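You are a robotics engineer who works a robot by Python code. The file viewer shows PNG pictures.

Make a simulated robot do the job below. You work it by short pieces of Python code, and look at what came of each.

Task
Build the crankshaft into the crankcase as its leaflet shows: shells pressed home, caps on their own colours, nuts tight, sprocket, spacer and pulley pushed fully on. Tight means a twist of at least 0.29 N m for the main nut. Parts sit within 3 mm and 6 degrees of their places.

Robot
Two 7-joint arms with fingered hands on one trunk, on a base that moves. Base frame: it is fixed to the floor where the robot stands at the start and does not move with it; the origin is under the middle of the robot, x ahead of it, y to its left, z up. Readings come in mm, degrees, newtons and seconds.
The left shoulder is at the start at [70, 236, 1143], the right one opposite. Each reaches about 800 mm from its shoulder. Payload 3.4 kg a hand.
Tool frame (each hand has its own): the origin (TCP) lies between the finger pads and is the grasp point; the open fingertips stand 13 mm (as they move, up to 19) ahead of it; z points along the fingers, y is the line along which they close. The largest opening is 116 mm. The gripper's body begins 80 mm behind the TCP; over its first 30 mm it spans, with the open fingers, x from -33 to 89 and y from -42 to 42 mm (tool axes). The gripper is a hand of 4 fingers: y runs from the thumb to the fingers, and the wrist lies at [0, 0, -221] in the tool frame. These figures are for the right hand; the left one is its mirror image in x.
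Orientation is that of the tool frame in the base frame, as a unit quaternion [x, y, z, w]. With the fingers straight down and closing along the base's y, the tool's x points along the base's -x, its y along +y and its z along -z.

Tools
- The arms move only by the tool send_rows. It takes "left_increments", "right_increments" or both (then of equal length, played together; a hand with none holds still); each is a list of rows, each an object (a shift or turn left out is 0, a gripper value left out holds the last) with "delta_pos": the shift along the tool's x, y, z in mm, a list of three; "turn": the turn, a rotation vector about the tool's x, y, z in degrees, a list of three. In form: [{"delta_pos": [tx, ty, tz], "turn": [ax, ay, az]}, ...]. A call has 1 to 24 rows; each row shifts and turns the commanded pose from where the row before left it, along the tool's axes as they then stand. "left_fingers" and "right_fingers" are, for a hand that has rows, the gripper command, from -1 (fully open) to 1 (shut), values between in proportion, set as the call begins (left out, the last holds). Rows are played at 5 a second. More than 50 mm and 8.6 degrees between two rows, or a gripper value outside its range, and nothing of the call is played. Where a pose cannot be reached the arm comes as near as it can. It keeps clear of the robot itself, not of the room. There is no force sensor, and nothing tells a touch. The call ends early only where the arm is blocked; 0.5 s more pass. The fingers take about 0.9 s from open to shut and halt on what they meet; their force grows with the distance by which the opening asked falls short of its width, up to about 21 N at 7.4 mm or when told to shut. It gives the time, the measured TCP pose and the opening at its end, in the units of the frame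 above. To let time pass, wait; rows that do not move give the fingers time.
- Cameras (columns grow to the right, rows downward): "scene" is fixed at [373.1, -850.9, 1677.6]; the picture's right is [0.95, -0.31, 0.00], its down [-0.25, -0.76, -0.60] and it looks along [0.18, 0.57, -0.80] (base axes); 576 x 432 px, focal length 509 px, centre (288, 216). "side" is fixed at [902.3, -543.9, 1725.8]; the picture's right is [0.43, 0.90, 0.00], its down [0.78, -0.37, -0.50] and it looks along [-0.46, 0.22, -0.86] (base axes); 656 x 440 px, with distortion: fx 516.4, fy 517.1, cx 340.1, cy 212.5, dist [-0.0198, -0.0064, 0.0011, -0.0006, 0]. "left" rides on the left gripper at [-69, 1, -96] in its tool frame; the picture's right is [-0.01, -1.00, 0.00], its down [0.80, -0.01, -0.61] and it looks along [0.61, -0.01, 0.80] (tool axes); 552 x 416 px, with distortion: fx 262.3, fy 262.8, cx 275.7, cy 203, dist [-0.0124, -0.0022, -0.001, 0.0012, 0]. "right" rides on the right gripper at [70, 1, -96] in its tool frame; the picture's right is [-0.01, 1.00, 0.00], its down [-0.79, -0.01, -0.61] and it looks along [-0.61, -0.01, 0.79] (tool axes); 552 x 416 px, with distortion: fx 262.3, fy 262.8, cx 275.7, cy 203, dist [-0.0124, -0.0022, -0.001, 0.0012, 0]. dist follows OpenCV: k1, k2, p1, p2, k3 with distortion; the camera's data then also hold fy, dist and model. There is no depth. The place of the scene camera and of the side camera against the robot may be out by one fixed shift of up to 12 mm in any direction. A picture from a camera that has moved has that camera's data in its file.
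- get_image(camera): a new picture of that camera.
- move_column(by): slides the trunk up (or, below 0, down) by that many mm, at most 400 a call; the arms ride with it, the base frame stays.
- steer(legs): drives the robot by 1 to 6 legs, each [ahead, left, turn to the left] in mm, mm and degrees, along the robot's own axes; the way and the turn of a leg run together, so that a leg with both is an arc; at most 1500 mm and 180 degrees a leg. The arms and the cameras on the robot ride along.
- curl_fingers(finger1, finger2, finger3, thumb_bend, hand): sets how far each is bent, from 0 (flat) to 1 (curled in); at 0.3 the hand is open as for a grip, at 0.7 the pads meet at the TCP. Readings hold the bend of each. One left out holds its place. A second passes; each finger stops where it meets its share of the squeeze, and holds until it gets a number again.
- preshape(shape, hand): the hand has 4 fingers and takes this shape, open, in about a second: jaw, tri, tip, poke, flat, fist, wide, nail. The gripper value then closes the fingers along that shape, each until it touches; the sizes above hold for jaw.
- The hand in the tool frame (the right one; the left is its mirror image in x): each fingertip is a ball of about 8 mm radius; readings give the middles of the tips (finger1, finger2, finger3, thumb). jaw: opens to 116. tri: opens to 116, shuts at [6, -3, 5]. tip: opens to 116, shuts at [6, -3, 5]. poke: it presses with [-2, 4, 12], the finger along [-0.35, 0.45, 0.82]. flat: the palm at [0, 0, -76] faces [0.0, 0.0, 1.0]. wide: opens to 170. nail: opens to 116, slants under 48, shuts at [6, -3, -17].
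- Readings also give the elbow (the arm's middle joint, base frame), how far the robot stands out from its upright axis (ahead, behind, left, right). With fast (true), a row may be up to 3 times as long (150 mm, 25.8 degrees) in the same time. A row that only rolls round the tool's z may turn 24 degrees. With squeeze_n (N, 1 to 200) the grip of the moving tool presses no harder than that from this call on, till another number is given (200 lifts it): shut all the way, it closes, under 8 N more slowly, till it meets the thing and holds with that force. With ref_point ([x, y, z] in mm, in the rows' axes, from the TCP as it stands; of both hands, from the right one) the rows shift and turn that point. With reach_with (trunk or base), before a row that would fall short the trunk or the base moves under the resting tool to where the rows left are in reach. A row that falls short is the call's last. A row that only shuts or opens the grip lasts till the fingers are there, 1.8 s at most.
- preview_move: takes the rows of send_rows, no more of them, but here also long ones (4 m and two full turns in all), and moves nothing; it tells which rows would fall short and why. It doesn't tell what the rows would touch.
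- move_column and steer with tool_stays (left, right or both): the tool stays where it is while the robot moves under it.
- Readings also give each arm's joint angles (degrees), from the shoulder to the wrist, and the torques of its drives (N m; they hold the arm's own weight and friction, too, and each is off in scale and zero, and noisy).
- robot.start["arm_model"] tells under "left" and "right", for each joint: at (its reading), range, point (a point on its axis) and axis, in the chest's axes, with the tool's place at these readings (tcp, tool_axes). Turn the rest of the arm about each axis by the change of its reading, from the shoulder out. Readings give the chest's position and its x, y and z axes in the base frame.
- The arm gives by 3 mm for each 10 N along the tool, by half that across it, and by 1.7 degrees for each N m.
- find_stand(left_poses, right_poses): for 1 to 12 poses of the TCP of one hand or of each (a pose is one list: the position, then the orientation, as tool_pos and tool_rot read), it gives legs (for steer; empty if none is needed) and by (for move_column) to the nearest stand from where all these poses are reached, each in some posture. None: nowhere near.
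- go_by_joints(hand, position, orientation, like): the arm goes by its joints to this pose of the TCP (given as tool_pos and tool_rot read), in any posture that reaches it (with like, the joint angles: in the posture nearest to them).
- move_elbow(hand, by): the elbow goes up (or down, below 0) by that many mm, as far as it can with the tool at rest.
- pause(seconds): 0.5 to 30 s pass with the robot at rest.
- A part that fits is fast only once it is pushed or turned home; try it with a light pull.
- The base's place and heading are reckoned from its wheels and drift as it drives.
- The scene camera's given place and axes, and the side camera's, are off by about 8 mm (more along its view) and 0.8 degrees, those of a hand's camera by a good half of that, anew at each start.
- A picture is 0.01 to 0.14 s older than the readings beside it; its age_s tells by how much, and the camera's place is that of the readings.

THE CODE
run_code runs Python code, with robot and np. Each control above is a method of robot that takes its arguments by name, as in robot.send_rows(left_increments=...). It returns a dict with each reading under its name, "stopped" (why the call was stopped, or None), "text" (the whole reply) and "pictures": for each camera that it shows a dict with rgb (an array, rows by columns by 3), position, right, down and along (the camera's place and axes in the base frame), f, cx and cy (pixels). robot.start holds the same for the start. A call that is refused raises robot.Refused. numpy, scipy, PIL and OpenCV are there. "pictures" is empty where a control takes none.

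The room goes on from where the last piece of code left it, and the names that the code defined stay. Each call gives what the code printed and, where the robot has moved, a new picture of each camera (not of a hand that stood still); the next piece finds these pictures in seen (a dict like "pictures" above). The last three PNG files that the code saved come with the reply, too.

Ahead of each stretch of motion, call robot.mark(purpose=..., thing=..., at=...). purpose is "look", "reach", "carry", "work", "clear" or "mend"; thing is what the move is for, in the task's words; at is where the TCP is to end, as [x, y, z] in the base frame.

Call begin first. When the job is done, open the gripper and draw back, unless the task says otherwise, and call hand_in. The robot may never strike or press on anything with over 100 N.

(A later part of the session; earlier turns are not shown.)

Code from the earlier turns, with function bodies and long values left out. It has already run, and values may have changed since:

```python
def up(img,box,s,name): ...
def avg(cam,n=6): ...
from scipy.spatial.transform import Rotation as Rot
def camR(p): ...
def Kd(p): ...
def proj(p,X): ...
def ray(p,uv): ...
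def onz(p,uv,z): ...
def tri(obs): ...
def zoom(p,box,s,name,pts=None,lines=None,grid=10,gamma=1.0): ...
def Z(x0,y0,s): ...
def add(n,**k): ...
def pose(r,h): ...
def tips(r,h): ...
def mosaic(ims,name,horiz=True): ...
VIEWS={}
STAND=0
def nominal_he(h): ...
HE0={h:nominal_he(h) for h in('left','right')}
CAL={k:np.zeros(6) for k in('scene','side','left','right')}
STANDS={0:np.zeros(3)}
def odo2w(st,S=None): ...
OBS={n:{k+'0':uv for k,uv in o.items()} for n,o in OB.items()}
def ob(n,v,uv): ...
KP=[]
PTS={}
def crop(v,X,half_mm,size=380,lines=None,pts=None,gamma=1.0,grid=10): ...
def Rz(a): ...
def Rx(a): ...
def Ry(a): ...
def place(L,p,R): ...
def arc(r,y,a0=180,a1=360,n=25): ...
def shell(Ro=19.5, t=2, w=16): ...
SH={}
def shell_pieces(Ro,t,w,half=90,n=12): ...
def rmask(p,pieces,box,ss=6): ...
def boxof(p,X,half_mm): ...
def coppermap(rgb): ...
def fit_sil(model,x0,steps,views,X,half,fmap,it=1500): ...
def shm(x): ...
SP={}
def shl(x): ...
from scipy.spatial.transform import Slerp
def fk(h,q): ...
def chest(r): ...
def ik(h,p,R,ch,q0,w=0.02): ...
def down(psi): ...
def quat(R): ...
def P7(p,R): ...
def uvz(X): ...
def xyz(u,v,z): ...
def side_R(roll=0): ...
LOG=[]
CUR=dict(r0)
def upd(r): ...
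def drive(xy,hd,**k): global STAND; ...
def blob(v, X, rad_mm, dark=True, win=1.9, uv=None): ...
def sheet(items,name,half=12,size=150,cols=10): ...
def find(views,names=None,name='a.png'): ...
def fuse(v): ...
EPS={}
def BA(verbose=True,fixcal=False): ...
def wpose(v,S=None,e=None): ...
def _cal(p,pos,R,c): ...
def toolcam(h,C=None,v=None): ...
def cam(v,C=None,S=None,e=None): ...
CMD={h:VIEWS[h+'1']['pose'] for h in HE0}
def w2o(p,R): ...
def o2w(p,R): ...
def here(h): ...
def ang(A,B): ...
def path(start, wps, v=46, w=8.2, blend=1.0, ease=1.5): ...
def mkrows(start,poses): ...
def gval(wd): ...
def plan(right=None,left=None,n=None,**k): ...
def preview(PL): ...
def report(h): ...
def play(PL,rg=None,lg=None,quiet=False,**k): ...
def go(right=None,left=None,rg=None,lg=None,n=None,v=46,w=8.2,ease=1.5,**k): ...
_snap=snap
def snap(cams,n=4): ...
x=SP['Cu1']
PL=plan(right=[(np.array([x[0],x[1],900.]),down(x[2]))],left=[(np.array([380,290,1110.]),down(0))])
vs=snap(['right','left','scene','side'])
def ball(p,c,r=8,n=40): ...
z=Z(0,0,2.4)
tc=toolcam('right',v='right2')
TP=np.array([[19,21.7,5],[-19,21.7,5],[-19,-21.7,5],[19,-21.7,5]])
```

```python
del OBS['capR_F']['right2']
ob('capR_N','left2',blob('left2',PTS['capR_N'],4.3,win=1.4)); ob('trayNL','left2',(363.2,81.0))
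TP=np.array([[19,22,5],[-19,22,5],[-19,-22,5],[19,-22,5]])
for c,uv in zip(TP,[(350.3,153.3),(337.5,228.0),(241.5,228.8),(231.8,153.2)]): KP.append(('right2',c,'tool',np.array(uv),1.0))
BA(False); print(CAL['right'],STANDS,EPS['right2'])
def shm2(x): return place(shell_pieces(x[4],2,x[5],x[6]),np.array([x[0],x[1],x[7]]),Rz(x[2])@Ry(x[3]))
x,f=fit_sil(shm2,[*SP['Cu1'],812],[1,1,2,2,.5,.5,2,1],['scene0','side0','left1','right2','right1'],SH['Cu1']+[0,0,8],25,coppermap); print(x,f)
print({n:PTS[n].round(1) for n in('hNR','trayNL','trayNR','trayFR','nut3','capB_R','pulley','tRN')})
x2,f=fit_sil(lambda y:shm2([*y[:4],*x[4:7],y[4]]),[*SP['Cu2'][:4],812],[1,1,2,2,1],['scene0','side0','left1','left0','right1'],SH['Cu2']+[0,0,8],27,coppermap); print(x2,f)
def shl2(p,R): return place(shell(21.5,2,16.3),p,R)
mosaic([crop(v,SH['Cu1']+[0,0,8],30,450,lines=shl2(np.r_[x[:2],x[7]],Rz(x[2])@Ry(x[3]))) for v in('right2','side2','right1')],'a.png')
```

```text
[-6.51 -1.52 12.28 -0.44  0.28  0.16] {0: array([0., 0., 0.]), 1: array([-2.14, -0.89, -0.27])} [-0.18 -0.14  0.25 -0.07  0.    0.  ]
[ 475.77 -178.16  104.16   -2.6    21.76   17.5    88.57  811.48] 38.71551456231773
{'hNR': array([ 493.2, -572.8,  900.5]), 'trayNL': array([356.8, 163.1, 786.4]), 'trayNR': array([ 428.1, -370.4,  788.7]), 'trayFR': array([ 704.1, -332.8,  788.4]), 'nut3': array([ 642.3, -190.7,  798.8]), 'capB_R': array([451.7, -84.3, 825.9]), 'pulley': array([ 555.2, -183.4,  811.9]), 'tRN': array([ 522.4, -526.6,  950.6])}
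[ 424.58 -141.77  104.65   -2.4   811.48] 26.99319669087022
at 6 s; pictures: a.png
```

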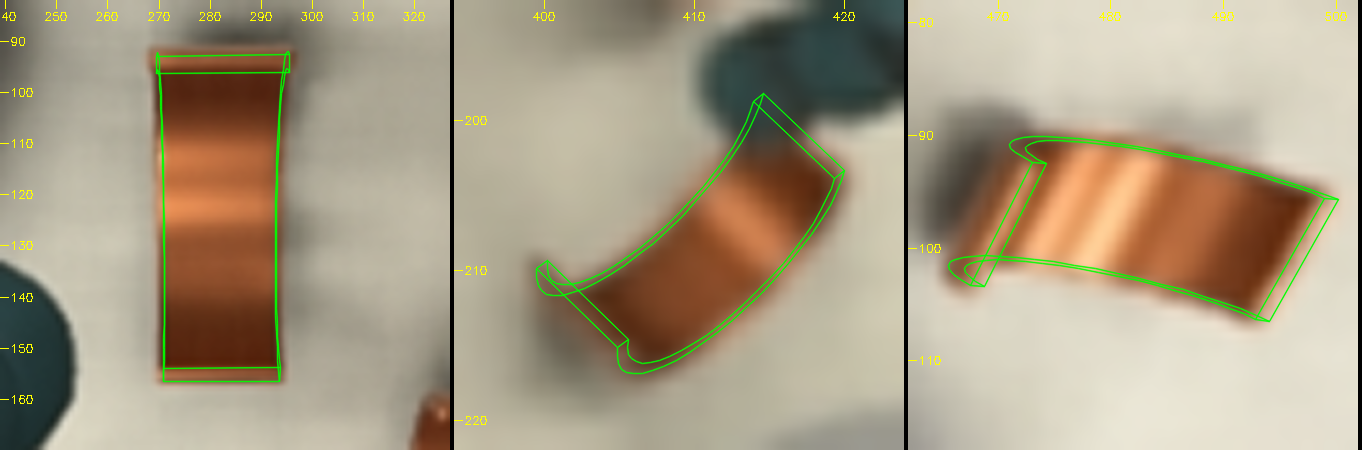

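```python
def rebase(v):
    h=VIEWS[v]['cam']; CMD[h]=w2o(*wpose(v))
rebase('right2'); rebase('left2')
G=np.array([475.9,-178.3,811.0]); RG=down(104.3)
r=go(right=[(G+[0,0,30],RG),(G,RG,20)])
vs=snap(['right','side'])
def showtool(v,name,lines=(),wl=(),box=(170,60,410,290),s=5,tipsy=None,gamma=1.0):
    h=VIEWS[v]['cam']; tc=toolcam(h,v=v); tp=VIEWS[v]['tips'] if tipsy is None else tipsy
    L=[proj(tc,ball(tc,c)) for c in tp]+[proj(tc,l) for l in lines]+[proj(cam(v),l) for l in wl]
    return zoom(VIEWS[v]['pic'],box,s,name,lines=L,gamma=gamma,grid=20)
showtool(vs[0],'a.png',wl=shl2(G,Rz(104.3)),s=4)
```

```text
right t 7.5 w [ 477.84 -178.29  812.7 ] meas-cmd [1.94 0.02 1.7 ] [-0.16 -0.02 -0.19] grip 26.9 
   q [-63.3, 145.4, 40.0, 126.3, -90.9, 50.4, 88.2] tq [9.95, 1.57, 3.71, -0.77, -0.32, 0.0, 0.03] chest z 1142.7
views ['right3', 'side3']
at 8 s; pictures: scene, right, side, a.png
```

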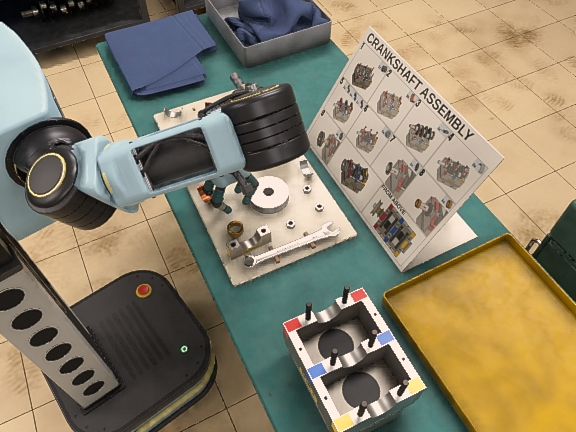

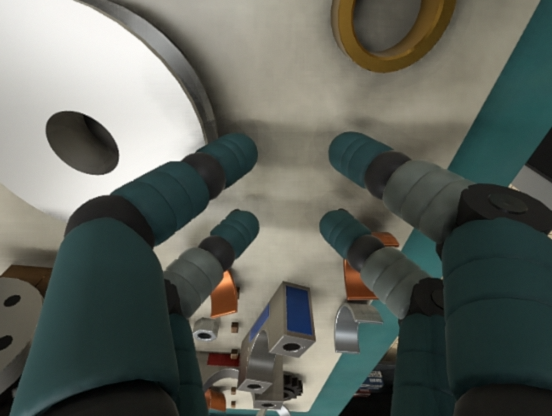

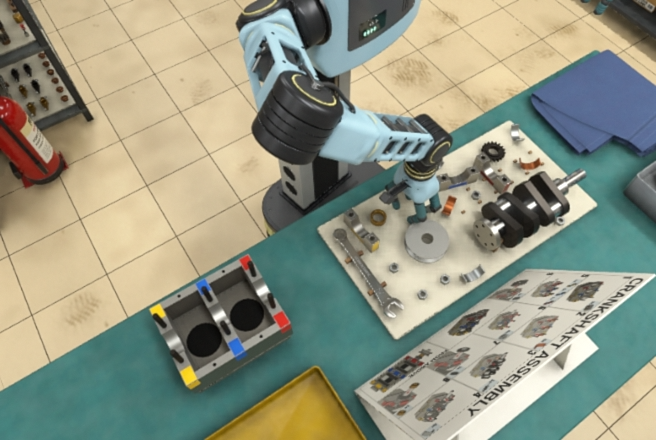

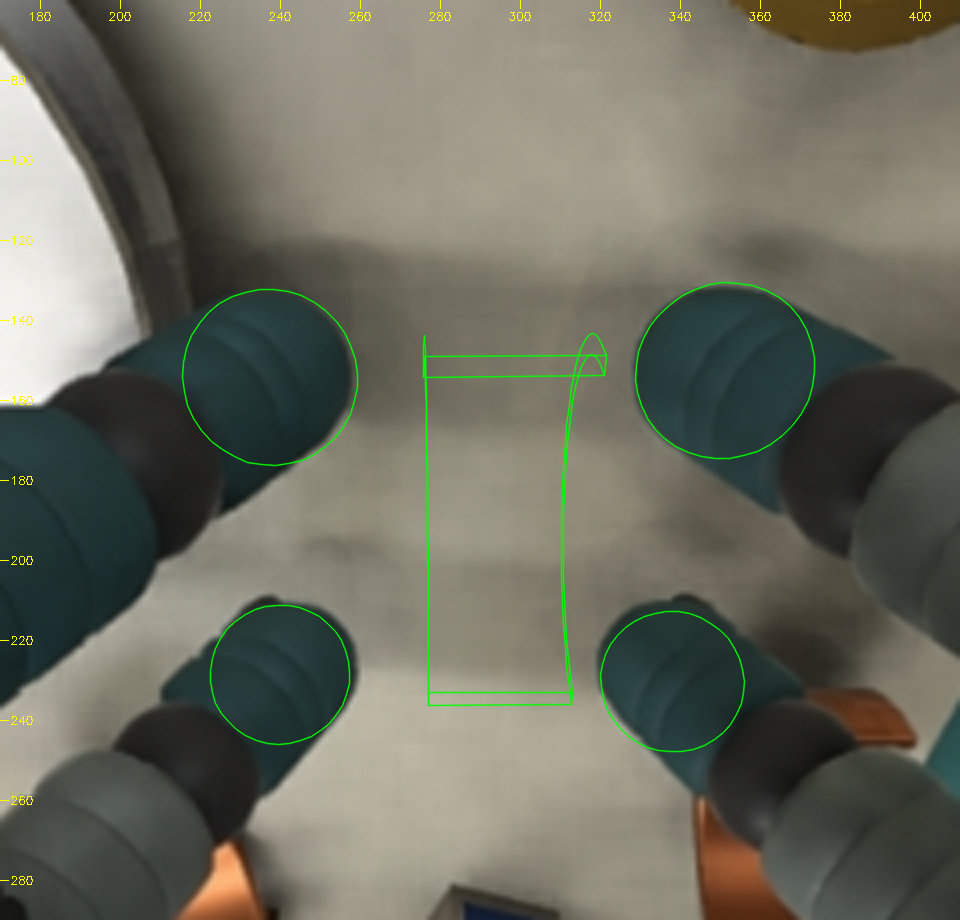

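```python
vs=snap(['scene'])
A=zoom(VIEWS['side3']['pic'],(370,160,490,270),6.5,None); B=zoom(VIEWS['side2']['pic'],(370,160,490,270),6.5,None); mosaic([B,A],'a.png')
z=zoom(VIEWS['right3']['pic'],(0,0,552,416),2.2,'b.png',grid=20,pts=proj(cam('right3'),[PTS[n] for n in('pulley','spacer','capB_R','capB_L','nut4','peg2','peg3')]),lines=[proj(cam('right3'),l) for l in shl2(np.r_[x2[:2],811],Rz(x2[2]))])
print(CUR['right_fingertips'],VIEWS['right3']['pose'][0]-VIEWS['right3']['raw'][0],CUR['right_elbow'])
print(LOG[-1]['text'])
```

```text
views ['scene4']
[[18.9, 22.2, 5.0], [-19.7, 22.4, 4.6], [-19.2, -22.6, 5.5], [19.0, -19.8, 4.1]] [0.48 1.04 0.59] [501.0, -412.9, 1228.2]
clock: 7.5
left_tool_pos: [377.1, 293.3, 1111.0]
left_tool_rot: [-0.001, 1.0, -0.002, 0.002]
left_grip_width: 115.9
left_shape: jaw
left_bend: [0.3, 0.3, 0.3, 0.3]
left_fingertips: [[-19.2, 65.8, 4.4], [19.2, 65.9, 5.0], [18.5, -65.8, 5.6], [-18.6, -65.3, 4.7]]
left_joint angles: [118.3, 67.5, -89.4, 102.3, -72.8, 113.1, -71.7]
left_joint torques: [5.52, -6.08, 5.1, -1.54, -0.05, -0.04, 0.0]
left_elbow: [106.0, 351.5, 1203.7]
right_tool_pos: [479.4, -177.4, 812.7]
right_tool_rot: [0.79, -0.613, 0.001, 0.001]
right_grip_width: 26.9
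right_shape: jaw
right_bend: [0.61, 0.61, 0.61, 0.61]
right_fingertips: [[18.9, 22.2, 5.0], [-19.7, 22.4, 4.6], [-19.2, -22.6, 5.5], [19.0, -19.8, 4.1]]
right_joint angles: [-63.3, 145.4, 40.0, 126.3, -90.9, 50.4, 88.2]
right_joint torques: [9.95, 1.57, 3.71, -0.77, -0.32, 0.0, 0.03]
right_elbow: [501.0, -412.9, 1228.2]
right joints allow a turn about the tool's z of: [80.0, -260.0]
trunk travel left (down, up): [-650.0, 290.0]
robot x, y, heading: [94.0, -156.2, 20.1]
stands out: [514.0, 263.0, 543.0, 449.0]
chest position: [98.5, -157.8, 1142.7]
chest axes: [[0.9377, 0.3475, -0.002], [-0.3475, 0.9377, -0.0008], [0.0016, 0.0014, 1.0]]
at 8 s; pictures: a.png, b.png
```

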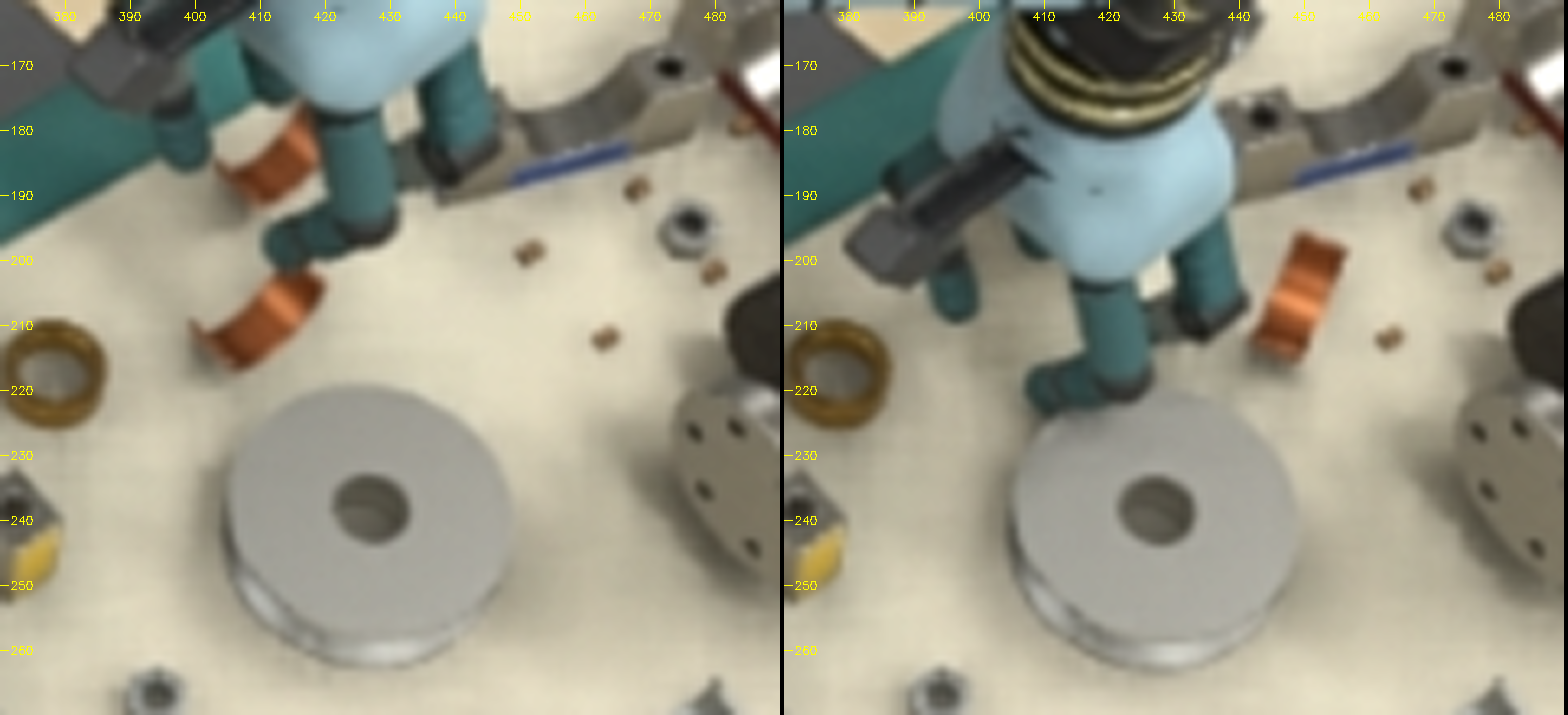

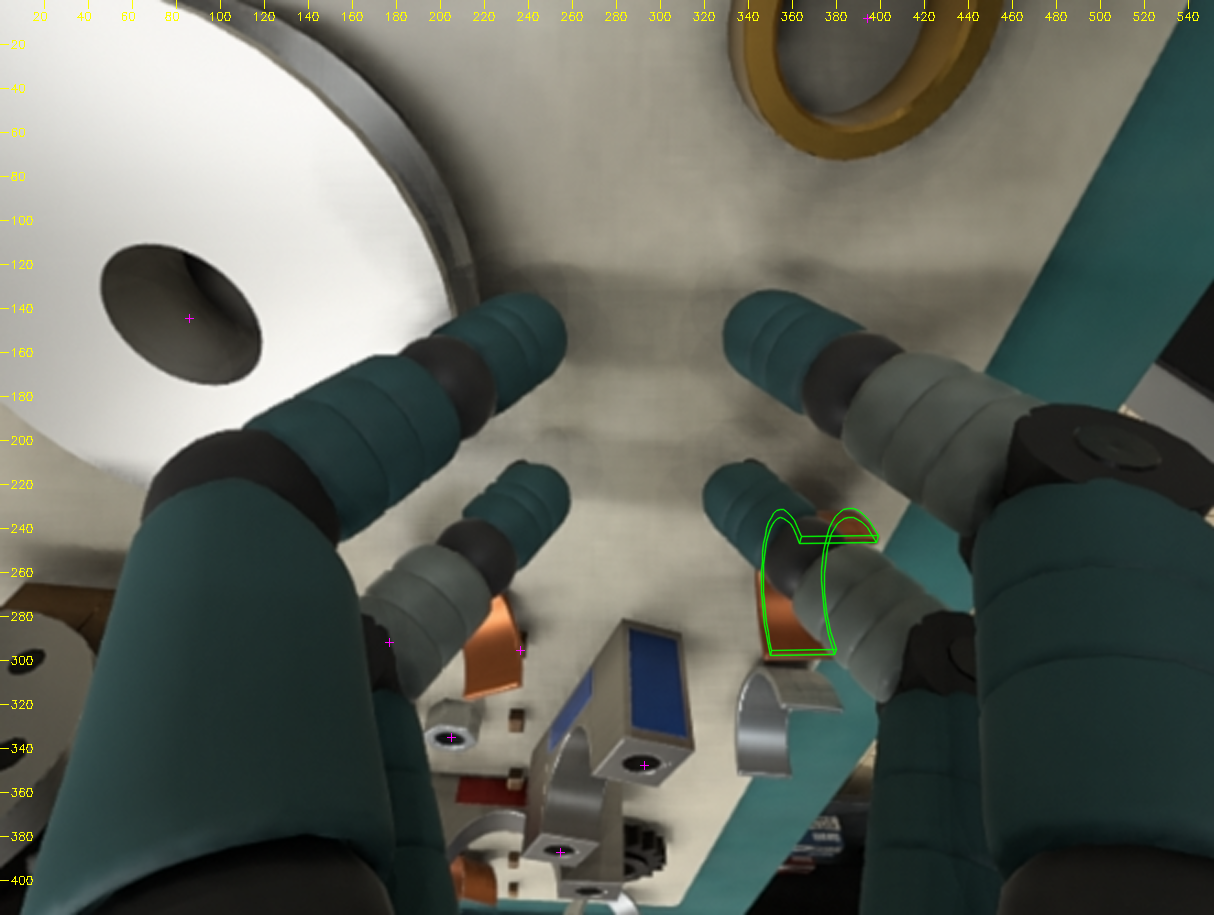

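```python
x1,f=fit_sil(lambda y:shm2([*y[:4],21.7,17.3,88.5,811]),[503,-98,130,0],[3,3,8,3],['side3'],np.array([503,-98,800.]),24,coppermap); print(x1,f)
mosaic([crop(v,np.r_[x1[:2],805],40,450,lines=shl2(np.r_[x1[:2],811],Rz(x1[2])@Ry(x1[3])),pts=[PTS['peg2'],PTS['peg3']]) for v in('side3','right3','scene4')],'a.png')
def manifold(h,p,R,ch,seeds):
    out=[]
    for q0 in seeds:
        q,e=ik(h,p,R,ch,np.array(q0,float),w=0.05)
        if e<0.5: out.append(q)
    return out
ch0=chest(CUR)
def chz(z): return (np.r_[ch0[0][:2],z],ch0[1])
sadY=(PTS['tYN']+PTS['tYF'])/2; sadB=(PTS['tBN']+PTS['tBF'])/2; sadR=(PTS['tRN']+PTS['tRF'])/2
for zc in(1200,1280):
    print(zc)
    for n,p,ps in[('Cu2',np.r_[x2[:2],811],104),('Cu1',np.r_[x1[:2],811],x1[2]),('Cu3',np.r_[SP['Cu3'][:2],811],66),('sadY',sadY-[0,0,45],7.5),('sadYup',sadY+[0,0,40],7.5),('sadR',sadR-[0,0,45],7.5)]:
        print(' ',n,[(q.round(0),round(ch0[0][2]*0+zc+fk('right',q)[2][3][0][2])) for q in manifold('right',*w2o(p,down(ps)),chz(zc),[[20,30,-30,90,-130,90,60],[50,50,-70,90,-100,80,60]])])
qn=np.array(CUR['right_joint angles']); pt,Rt=w2o(np.r_[x2[:2],950],down(104.6)); qt,e=ik('right',pt,Rt,chz(1283),np.array([30,45,-60,120,-120,90,70.])); print(qt,e)
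for s in np.linspace(0,1,9):
    p,R,J=fk('right',qn+(qt-qn)*s); print((chz(1283)[0]+ch0[1]@p).round(0),(ch0[1]@R)[:,2],(chz(1283)[0]+ch0[1]@J[3][0]).round(0))
```

```text
[ 507.17 -100.77  129.12    2.85] 2.020310102206615
1200
  Cu2 [(array([  17.,   30.,  -51.,  123., -147.,  107.,   67.]), 969), (array([  47.,   41.,  -81.,  123., -128.,   90.,   86.]), 1051)]
  Cu1 [(array([  32.,   24.,  -54.,  103., -139.,  102.,   37.]), 991), (array([  57.,   33.,  -83.,  103., -119.,   85.,   50.]), 1072)]
  Cu3 [(array([  49.,  -23.,  -52.,   43., -154.,   91.,   96.]), 1054), (array([  63.,  -17.,  -82.,   43., -120.,   82.,  105.]), 1089)]
  sadY [(array([  -8.,   49.,   49.,   79., -141.,  111.,   61.]), 1038), (array([ -13.,   52.,   49.,   79., -134.,  108.,   64.]), 1051)]
  sadYup [(array([ -20.,   63.,   55.,   81., -123.,  115.,   69.]), 1097), (array([ 62., 110., -72.,  81., -80.,  84.,  75.]), 1240)]
  sadR [(array([ -18.,   43.,   38.,  114., -129.,  115.,   93.]), 1015), (array([ 55., 108., -76., 114., -88.,  68., 109.]), 1240)]
1280
  Cu2 [(array([  12.,   29.,  -54.,  111., -153.,   94.,   63.]), 1039), (array([  40.,   38.,  -85.,  111., -136.,   80.,   82.]), 1105)]
  Cu1 [(array([  28.,   22.,  -57.,   92., -145.,   90.,   33.]), 1056), (array([  51.,   29.,  -87.,   92., -125.,   76.,   47.]), 1124)]
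  Cu3 []
  sadY [(array([ -13.,   49.,   42.,   73., -135.,   96.,   62.]), 1114), (array([ 47.,  98., -85.,  73., -71.,  56.,  72.]), 1289)]
  sadYup [(array([  -7.,   50.,   50.,   80., -141.,  112.,   61.]), 1119), (array([ -13.,   53.,   49.,   80., -134.,  109.,   64.]), 1131)]
  sadR [(array([ -16.,   31.,   34.,  107., -144.,  108.,   84.]), 1057), (array([ 47., 101., -81., 107., -93.,  56., 111.]), 1299)]
[  37.78   37.72  -63.77  128.85 -127.63  105.25   81.69] 0.005364069178462037
[ 477. -176.  954.] [ 0. -0. -1.] [ 499. -409. 1370.]
[ 551. -276.  977.] [ 0.13 -0.13 -0.98] [ 466. -479. 1386.]
[ 572. -360.  988.] [ 0.14 -0.2  -0.97] [ 425. -539. 1375.]
[ 557. -407.  976.] [ 0.08 -0.21 -0.97] [ 388. -582. 1336.]
[ 529. -405.  949.] [ 0.   -0.16 -0.99] [ 364. -601. 1280.]
[ 500. -361.  923.] [-0.07 -0.09 -0.99] [ 360. -594. 1216.]
[ 475. -290.  913.] [-0.11 -0.03 -0.99] [ 374. -561. 1159.]
[ 451. -211.  924.] [-0.09  0.   -1.  ] [ 403. -507. 1121.]
[ 426. -141.  950.] [-0.  0. -1.] [ 437. -439. 1108.]
at 8 s; pictures: a.png
```

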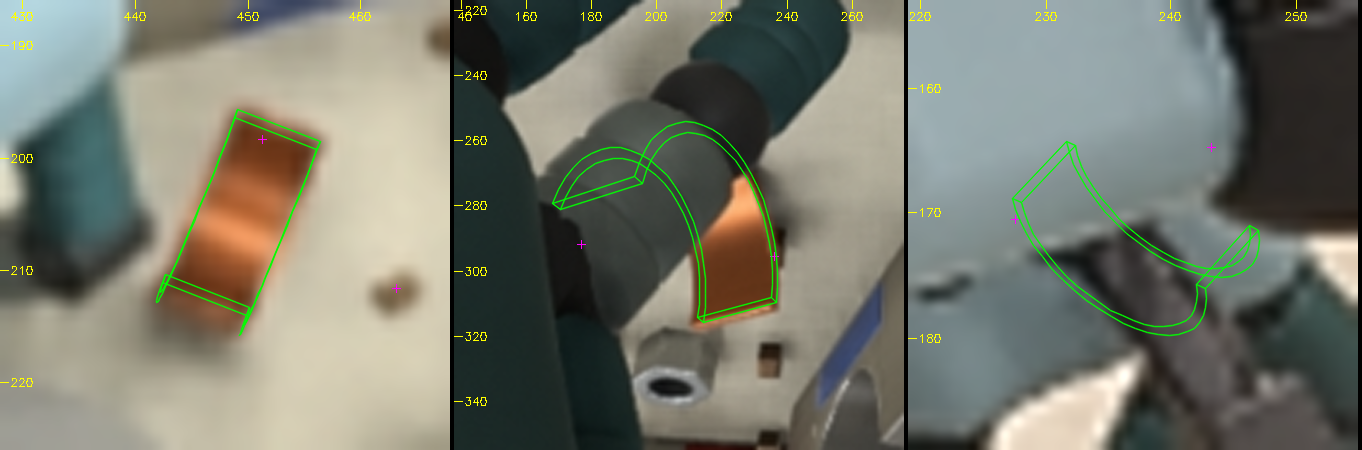

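```python
def onx(h,uv,x):
    tc=toolcam(h); v=ray(tc,uv); t=(x-tc['position'][0])/v[:,0]; return (tc['position']+v*t[:,None]).squeeze()
print('open27 near',onx('right',[[202,174],[108,238],[386,173],[505,218]],19))
print('open27 far',onx('right',[[217,254],[155,303],[357,254],[435,300]],-19))
print('open116 near',onx('right',[[103,175],[45,250],[482,175],[545,225]],19))
# joints seen by the side camera at the start (left hand, open) and at 27 mm
def onplane(v,h,uv,x,st):
    p=cam(v); tp,tR=st; o=tR.T@(p['position']-tp); d=ray(p,uv)@tR; t=(x-o[0])/d[:,0]; return o+d*t[:,None]
stL=wpose('left0')
print('L thumb',onplane('side0','left',[[469,60.5],[477.5,44],[497,22]],-19,stL))
print('L f3',onplane('side0','left',[[457.5,45.5],[464.5,29.5],[482,9]],19,stL))
mosaic([crop('side1',wpose('left1')[0]+[0,0,50],130,700),crop('side2',wpose('right2')[0]+[0,0,50],130,700)],'a.png')
```

```text
open27 near [[ 19.   -29.86  -9.8 ]
 [ 19.   -45.81 -39.5 ]
 [ 19.    30.37  -9.9 ]
 [ 19.    53.52 -32.79]]
open27 far [[-19.   -30.36 -10.3 ]
 [-19.   -47.96 -32.89]
 [-19.    27.48 -10.51]
 [-19.    49.45 -31.83]]
open116 near [[ 19.   -62.94 -10.01]
 [ 19.   -58.67 -43.45]
 [ 19.    60.75 -11.5 ]
 [ 19.    61.72 -35.59]]
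L thumb [[-19.   -61.35 -13.66]
 [-19.   -53.45 -44.96]
 [-19.   -26.95 -78.1 ]]
L f3 [[ 19.   -59.28 -13.06]
 [ 19.   -53.07 -43.8 ]
 [ 19.   -28.23 -74.89]]
at 8 s; pictures: a.png
```

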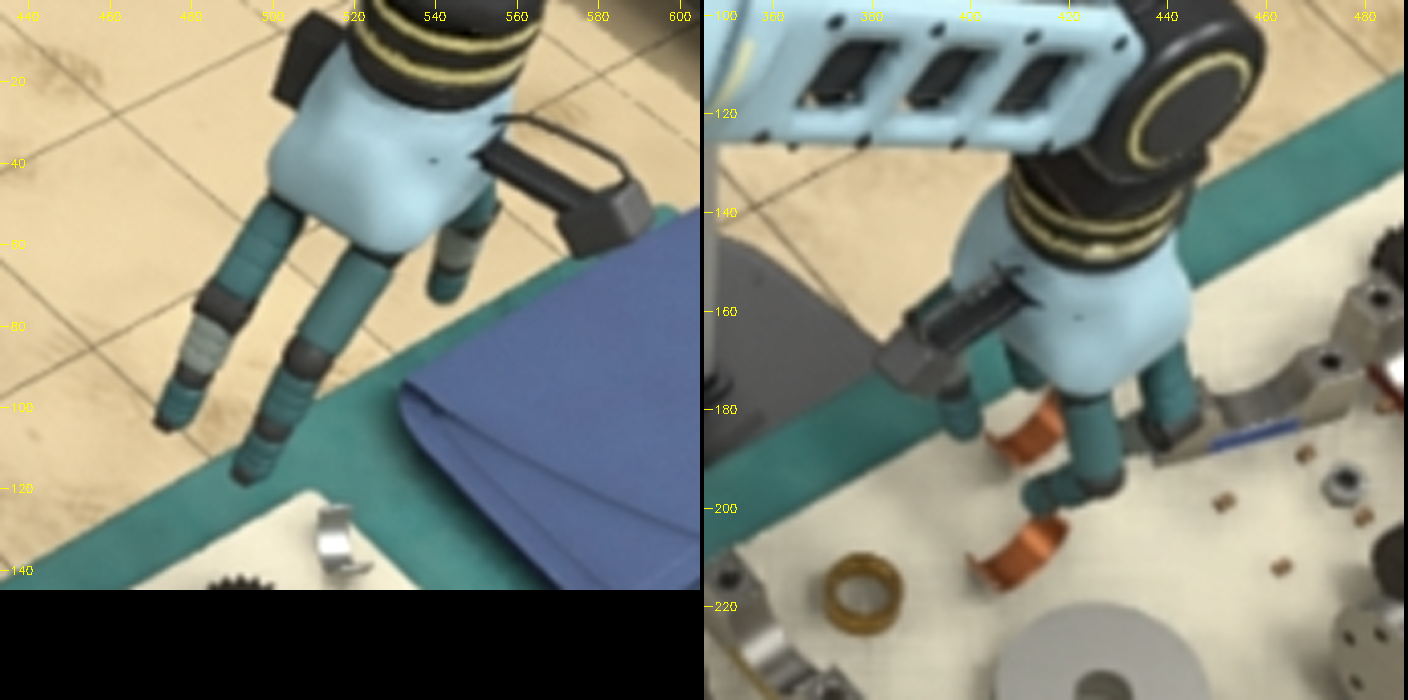

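```python
robot.mark(purpose='mend',thing='first lower shell',at=[507,-101,930])
upd(robot.move_column(by=130)); report('right')
CMD['left']=(CMD['left'][0]+[0,0,130],CMD['left'][1])
pt,Rt=w2o(np.r_[x1[:2],925],down(x1[2])); qt,e=ik('right',pt,Rt,chest(CUR),np.array([40,30,-65,110,-130,95,45.])); print(qt,e)
r=upd(robot.go_by_joints(hand='right',position=pt.tolist(),orientation=quat(Rt),like=qt.round(1).tolist())); CMD['right']=(pt,Rt)
report('right'); print(r['text'])
vs=snap(['right','side','scene'])
showtool(vs[0],'a.png',wl=shl2(np.r_[x1[:2],811],Rz(x1[2])),box=(120,20,460,270),s=3.5)
```

```text
right t 9.8 w [ 477.64 -177.69  941.4 ] meas-cmd [  1.74   0.62 130.4 ] [-0.09  0.07 -0.19] grip 26.6 
   q [-64.1, 144.8, 40.5, 126.1, -91.4, 51.0, 88.0] tq [10.76, 1.11, 4.22, 0.26, 0.0, 0.02, 0.04] chest z 1273.3
[  44.48   29.86  -62.45  107.37 -126.78  101.02   45.05] 0.00156917671732575
right t 13.2 w [ 507.2  -101.23  925.1 ] meas-cmd [ 0.04 -0.46  0.1 ] [0.  0.  0.2] grip 26.5 
   q [45.1, 30.0, -63.3, 107.8, -126.4, 100.8, 45.7] tq [9.88, 0.87, 4.83, 3.84, -0.01, -0.04, -0.02] chest z 1273.6
clock: 13.2
left_tool_pos: [377.2, 293.9, 1241.6]
left_tool_rot: [-0.001, 1.0, -0.002, 0.002]
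left_grip_width: 115.9
left_shape: jaw
left_bend: [0.3, 0.3, 0.3, 0.3]
left_fingertips: [[-19.2, 65.8, 4.4], [19.2, 65.9, 5.0], [18.5, -65.8, 5.6], [-18.6, -65.3, 4.7]]
left_joint angles: [119.0, 67.6, -90.2, 102.5, -72.5, 112.9, -71.6]
left_joint torques: [5.52, -5.38, 5.02, -1.71, -0.04, -0.07, -0.02]
left_elbow: [102.8, 352.2, 1334.2]
right_tool_pos: [508.4, -100.2, 925.1]
right_tool_rot: [0.905, -0.426, 0.0, 0.0]
right_grip_width: 26.5
right_shape: jaw
right_bend: [0.61, 0.61, 0.61, 0.61]
right_fingertips: [[18.9, 22.2, 5.0], [-19.7, 22.4, 4.6], [-19.2, -22.6, 5.5], [19.0, -21.8, 5.4]]
right_joint angles: [45.1, 30.0, -63.3, 107.8, -126.4, 100.8, 45.7]
right_joint torques: [9.88, 0.87, 4.83, 3.84, -0.01, -0.04, -0.02]
right_elbow: [458.1, -399.7, 1108.5]
trunk travel left (down, up): [-780.0, 160.0]
robot x, y, heading: [94.0, -156.2, 20.1]
stands out: [514.0, 263.0, 543.0, 419.0]
chest position: [98.6, -157.8, 1273.6]
chest axes: [[0.9377, 0.3475, -0.0024], [-0.3475, 0.9377, -0.0007], [0.002, 0.0015, 1.0]]
views ['right5', 'side5', 'scene5']
at 13 s; pictures: scene, right, left, side, a.png
```

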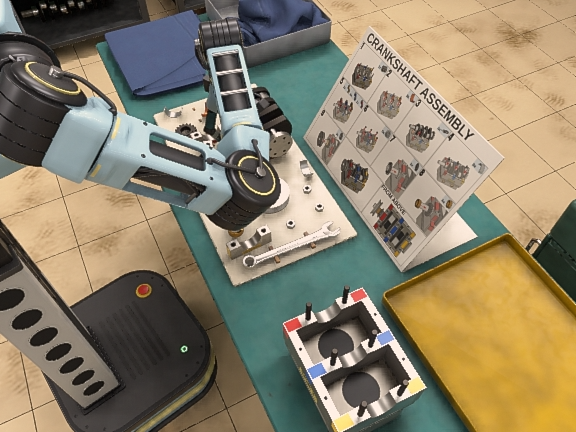

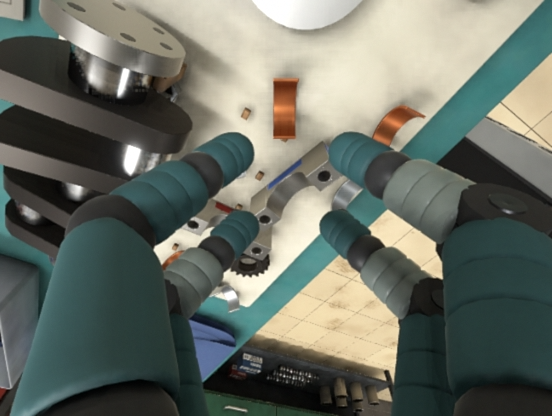

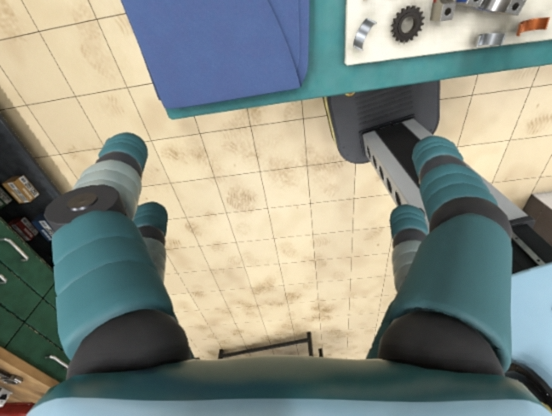

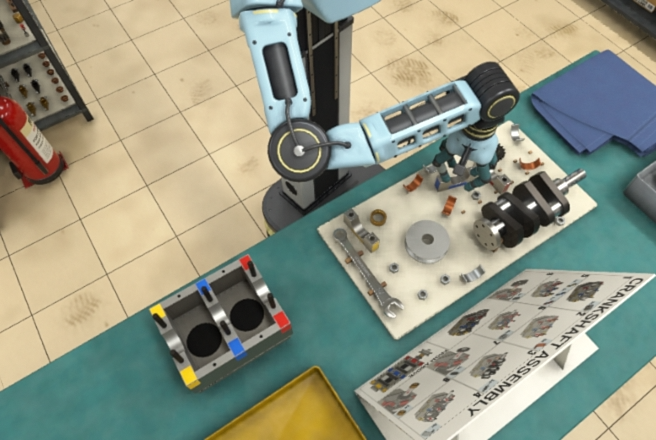

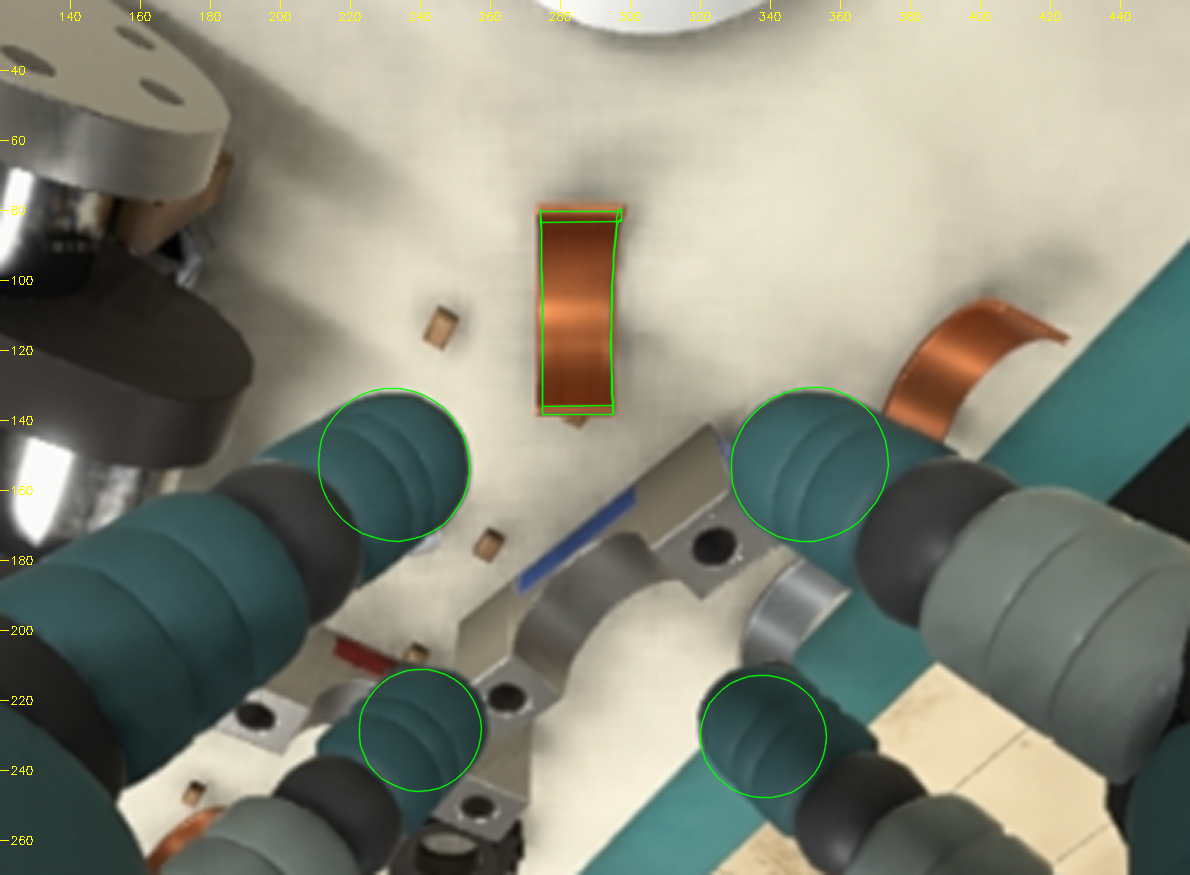

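```python
z=Z(120,20,3.5)
for n,uv in dict(capB_R=(714,547),capB_L=(507,698),capR_N=(477,807),capR_F=(257,716)).items():
    u=blob('right5',PTS[n],4.3,uv=z(*uv),win=1.25); print(n,u,z(*uv)); ob(n,'right5',u if np.abs(u-z(*uv)).max()<0.8 else z(*uv))
z=Z(0,0,2.2)
for n,uv in dict(capB_R=(642,764),capB_L=(557,851),capR_N=(590,891),nut4=(449,738)).items(): ob(n,'right3',z(*uv))
BA()
x1,f=fit_sil(lambda y:shm2([*y[:4],21.7,17.3,88.5,y[4]]),[*x1,811],[1,1,2,2,1],['side5','right5'],np.array([507,-101,803.]),24,coppermap); print(x1,f)
G=np.r_[x1[:2],x1[4]]; RG=down(x1[2])
robot.mark(purpose='reach',thing='first lower shell',at=G.tolist())
r=go(right=[(G+[0,0,22],RG)],rg=31,v=30,ease=2)
vs=snap(['right'])
showtool(vs[0],'a.png',wl=shl2(G,Rz(x1[2])),s=4)
```

```text
capB_R [324.1  176.11] [324.   176.29]
capB_L [264.72 219.35] [264.86 219.43]
capR_N [256.47 250.48] [256.29 250.57]
capR_F [192.26 224.04] [193.43 224.57]
scene0 35 rms 0.24 [] 
side0 35 rms 0.21 [] 
right0 20 rms 0.28 [] [ 0.07  0.45  0.1   0.04 -0.04  0.03]
right1 18 rms 0.15 [] [ 0.3  -0.03 -0.62 -0.06 -0.02 -0.05]
left0 10 rms 0.29 [] [-0.08 -0.08 -0.05 -0.03 -0.02  0.  ]
left1 6 rms 0.12 [] [-0.29  0.28  0.2   0.03  0.05 -0.06]
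right2 6 rms 0.23 [] [ 0.08 -0.03  0.24 -0.1  -0.03  0.  ]
right5 4 rms 0.13 [] [-0.04 -0.16  0.13 -0.    0.01 -0.  ]
right3 4 rms 0.28 [] [-0.23 -0.03 -0.02  0.04  0.03  0.02]
left2 2 rms 0.15 [] [ 0.17 -0.02  0.07 -0.01 -0.02  0.06]
KP scene0 [-0.66 -1.63]
scene [ 8.48  0.62 -0.24  0.68 -0.17 -0.47] +- [1.66 1.64 1.61 0.1  0.1  0.12]
side [  0.11   0.5  -10.74   0.31  -0.23  -0.1 ] +- [2.6  2.48 1.49 0.15 0.15 0.1 ]
left [-1.17  0.6  -1.11 -0.11  0.08  0.14] +- [0.85 0.9  0.89 0.18 0.14 0.12]
right [-6.51 -1.61 12.21 -0.4   0.28  0.15] +- [0.28 0.28 0.49 0.09 0.1  0.1 ]
{0: array([0., 0., 0.]), 1: array([-2.12, -1.05, -0.26])}
[ 507.84 -101.93  128.53    2.61  813.82] 10.866782496879804
right t 14.8 w [ 508.39 -102.88  836.5 ] meas-cmd [ 0.55 -0.95  0.68] [-0.21  0.1   0.28] grip 30.4 
   q [39.7, 28.6, -68.8, 97.2, -133.2, 88.5, 42.0] tq [9.57, 0.99, 4.35, 4.19, -0.07, -0.06, 0.04] chest z 1273.6
views ['right6']
at 15 s; pictures: scene, right, side, a.png
```

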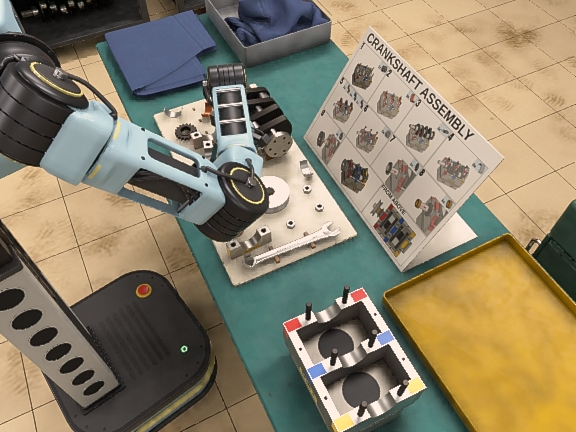

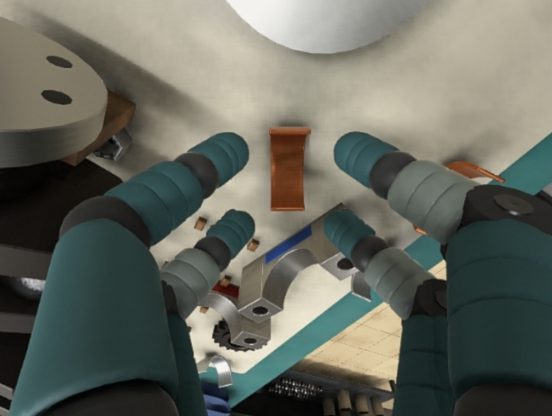

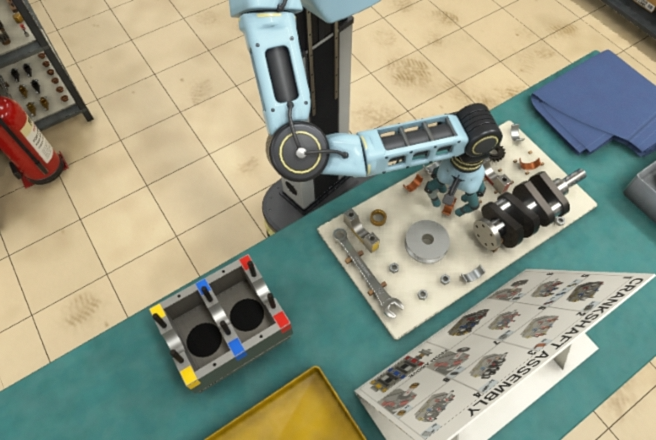

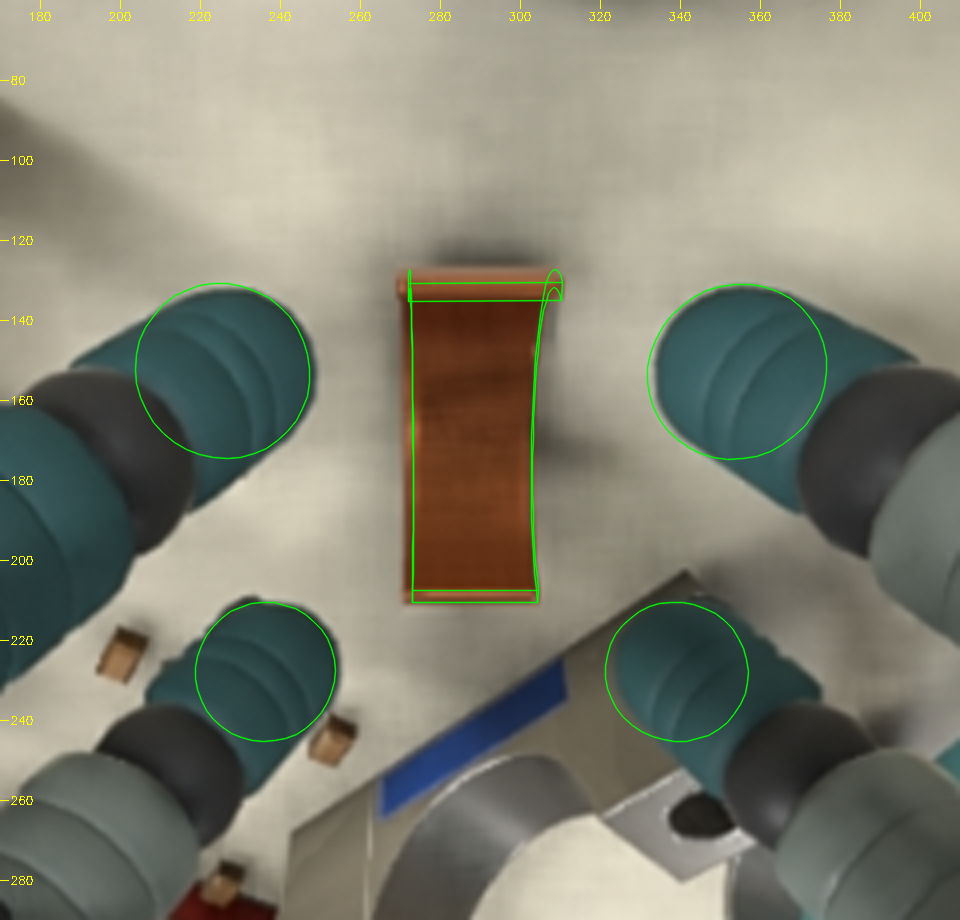

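```python
def cm2(rgb):
    f=rgb.astype(float)+8; return np.clip(((f[...,0]-f[...,1])/(f[...,0]+f[...,1])-0.06)/0.12,0,1)
x,f=fit_sil(shm2,[*x1[:4],22,18,88.5,812],[1,1,1,2,.5,.5,2,1],['side5','right5','right6'],np.array([507,-101,803.]),24,cm2); print(x,f)
a=Z(170,60,4)
print('peg',tri([(cam('right6'),a(121,665)),(cam('right5'),Z(120,20,3.5)(439,333))]),PTS['peg3'])
```

```text
[ 507.5  -100.91  128.48    1.48   22.08   17.7    89.44  812.81] 39.91037804483617
peg (array([537.19, -98.63, 868.29]), [array([6.9, 2.5]), array([-3.3, -1.6])]) [527.28 -75.58 795.28]
at 15 s; pictures: none, as the robot has not moved
```

```python
def grip(h,wd,sq=None,n=1,quiet=False):
    k={} if sq is None else dict(squeeze_n=sq)
    PL={h:[CMD[h]]*n}
    r=play(PL,**{('rg' if h=='right' else 'lg'):wd},quiet=quiet,**k)
    if not quiet: print('   tips',CUR[h+'_fingertips'])
    return r
G=np.array([507.5,-101.0,810.6]); RG=down(128.5)
r=go(right=[(G,RG)],v=12,ease=1.5)
grip('right',0,sq=8)
vs=snap(['right'])
showtool(vs[0],'a.png',wl=place(shell(22,2,17.7),np.array([507.5,-101,812.5]),Rz(128.5)),s=4)
```

```text
right t 16.1 w [ 507.9  -101.08  811.8 ] meas-cmd [ 0.4  -0.08  1.2 ] [-0.21  0.1   0.31] grip 30.4 
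   q [38.6, 27.3, -70.1, 93.1, -134.7, 85.0, 40.9] tq [9.47, 0.82, 4.35, 4.26, -0.03, -0.05, -0.01] chest z 1273.6
right t 17.4 w [ 508.   -101.28  811.7 ] meas-cmd [ 0.5  -0.28  1.1 ] [-0.1   0.05  0.31] grip 8.9 
   q [38.6, 27.3, -70.1, 93.1, -134.7, 85.0, 40.9] tq [9.83, 0.23, 4.24, 4.1, 0.06, -0.02, 0.02] chest z 1273.6
   tips [[19.0, 7.4, 1.7], [-19.2, 7.4, 2.8], [-17.9, -6.5, 1.6], [19.2, -6.1, 1.3]]
views ['right7']
at 17 s; pictures: scene, right, side, a.png
```

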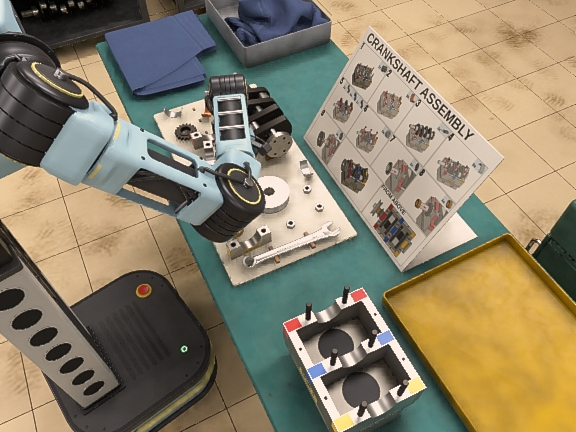

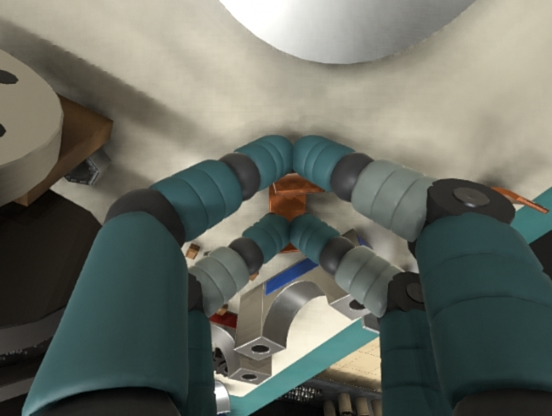

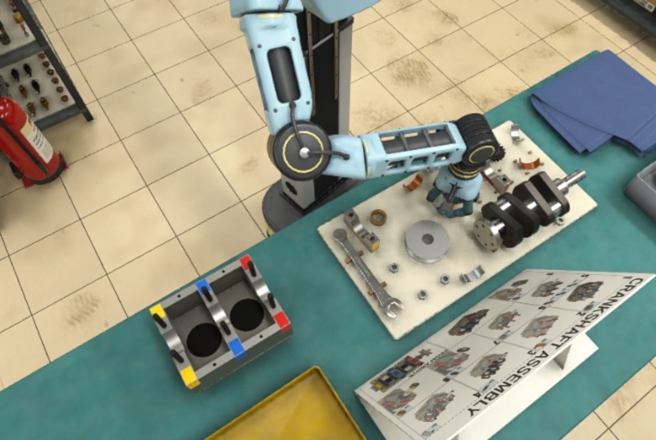

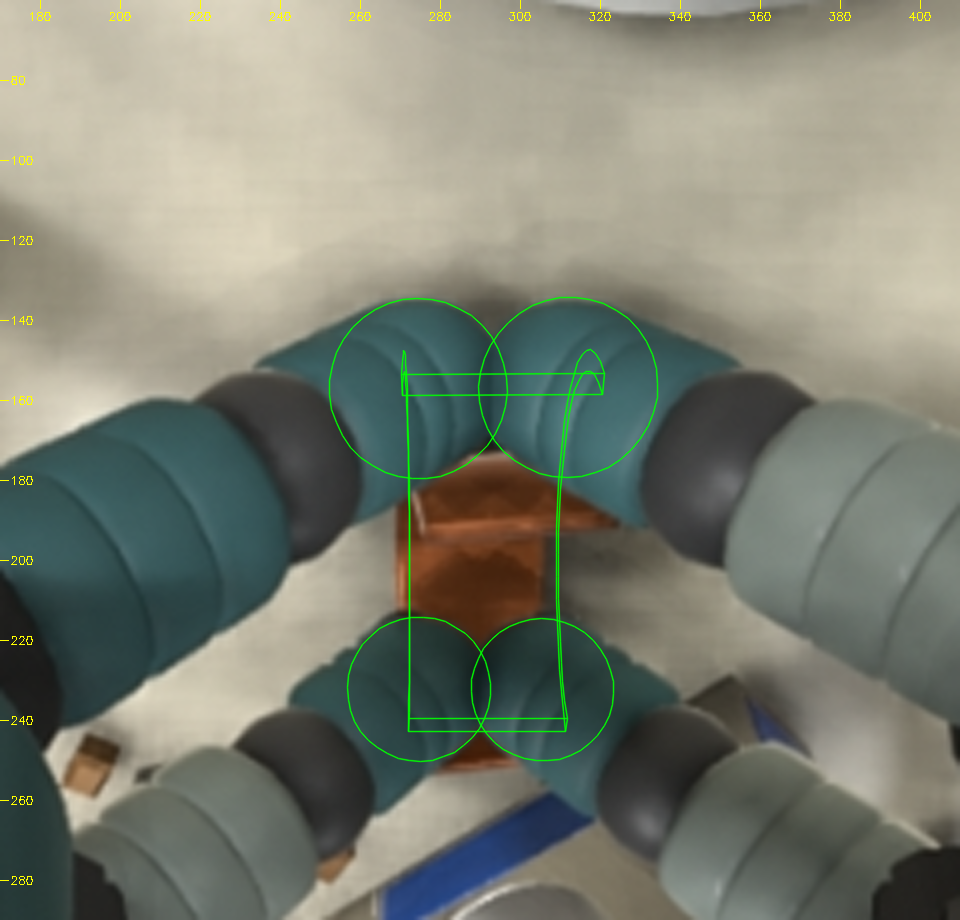

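```python
robot.mark(purpose='mend',thing='first lower shell',at=[507.5,-101,807.5])
grip('right',31,n=3)
vs=snap(['right','side'])
showtool(vs[0],'a.png',wl=place(shell(22,2,17.7),np.array([507.5,-101,812.5]),Rz(128.5)),s=4)
```

```text
right t 18.7 w [ 507.9  -101.18  811.8 ] meas-cmd [ 0.4  -0.18  1.2 ] [-0.1   0.05  0.31] grip 30.4 
   q [38.6, 27.3, -70.1, 93.1, -134.7, 85.0, 40.9] tq [10.08, 0.51, 4.41, 4.15, 0.06, 0.02, 0.03] chest z 1273.6
   tips [[19.1, 23.3, 4.8], [-19.2, 23.3, 5.8], [-19.0, -22.7, 5.0], [19.3, -23.0, 4.4]]
views ['right8', 'side8']
at 19 s; pictures: scene, right, side, a.png
```

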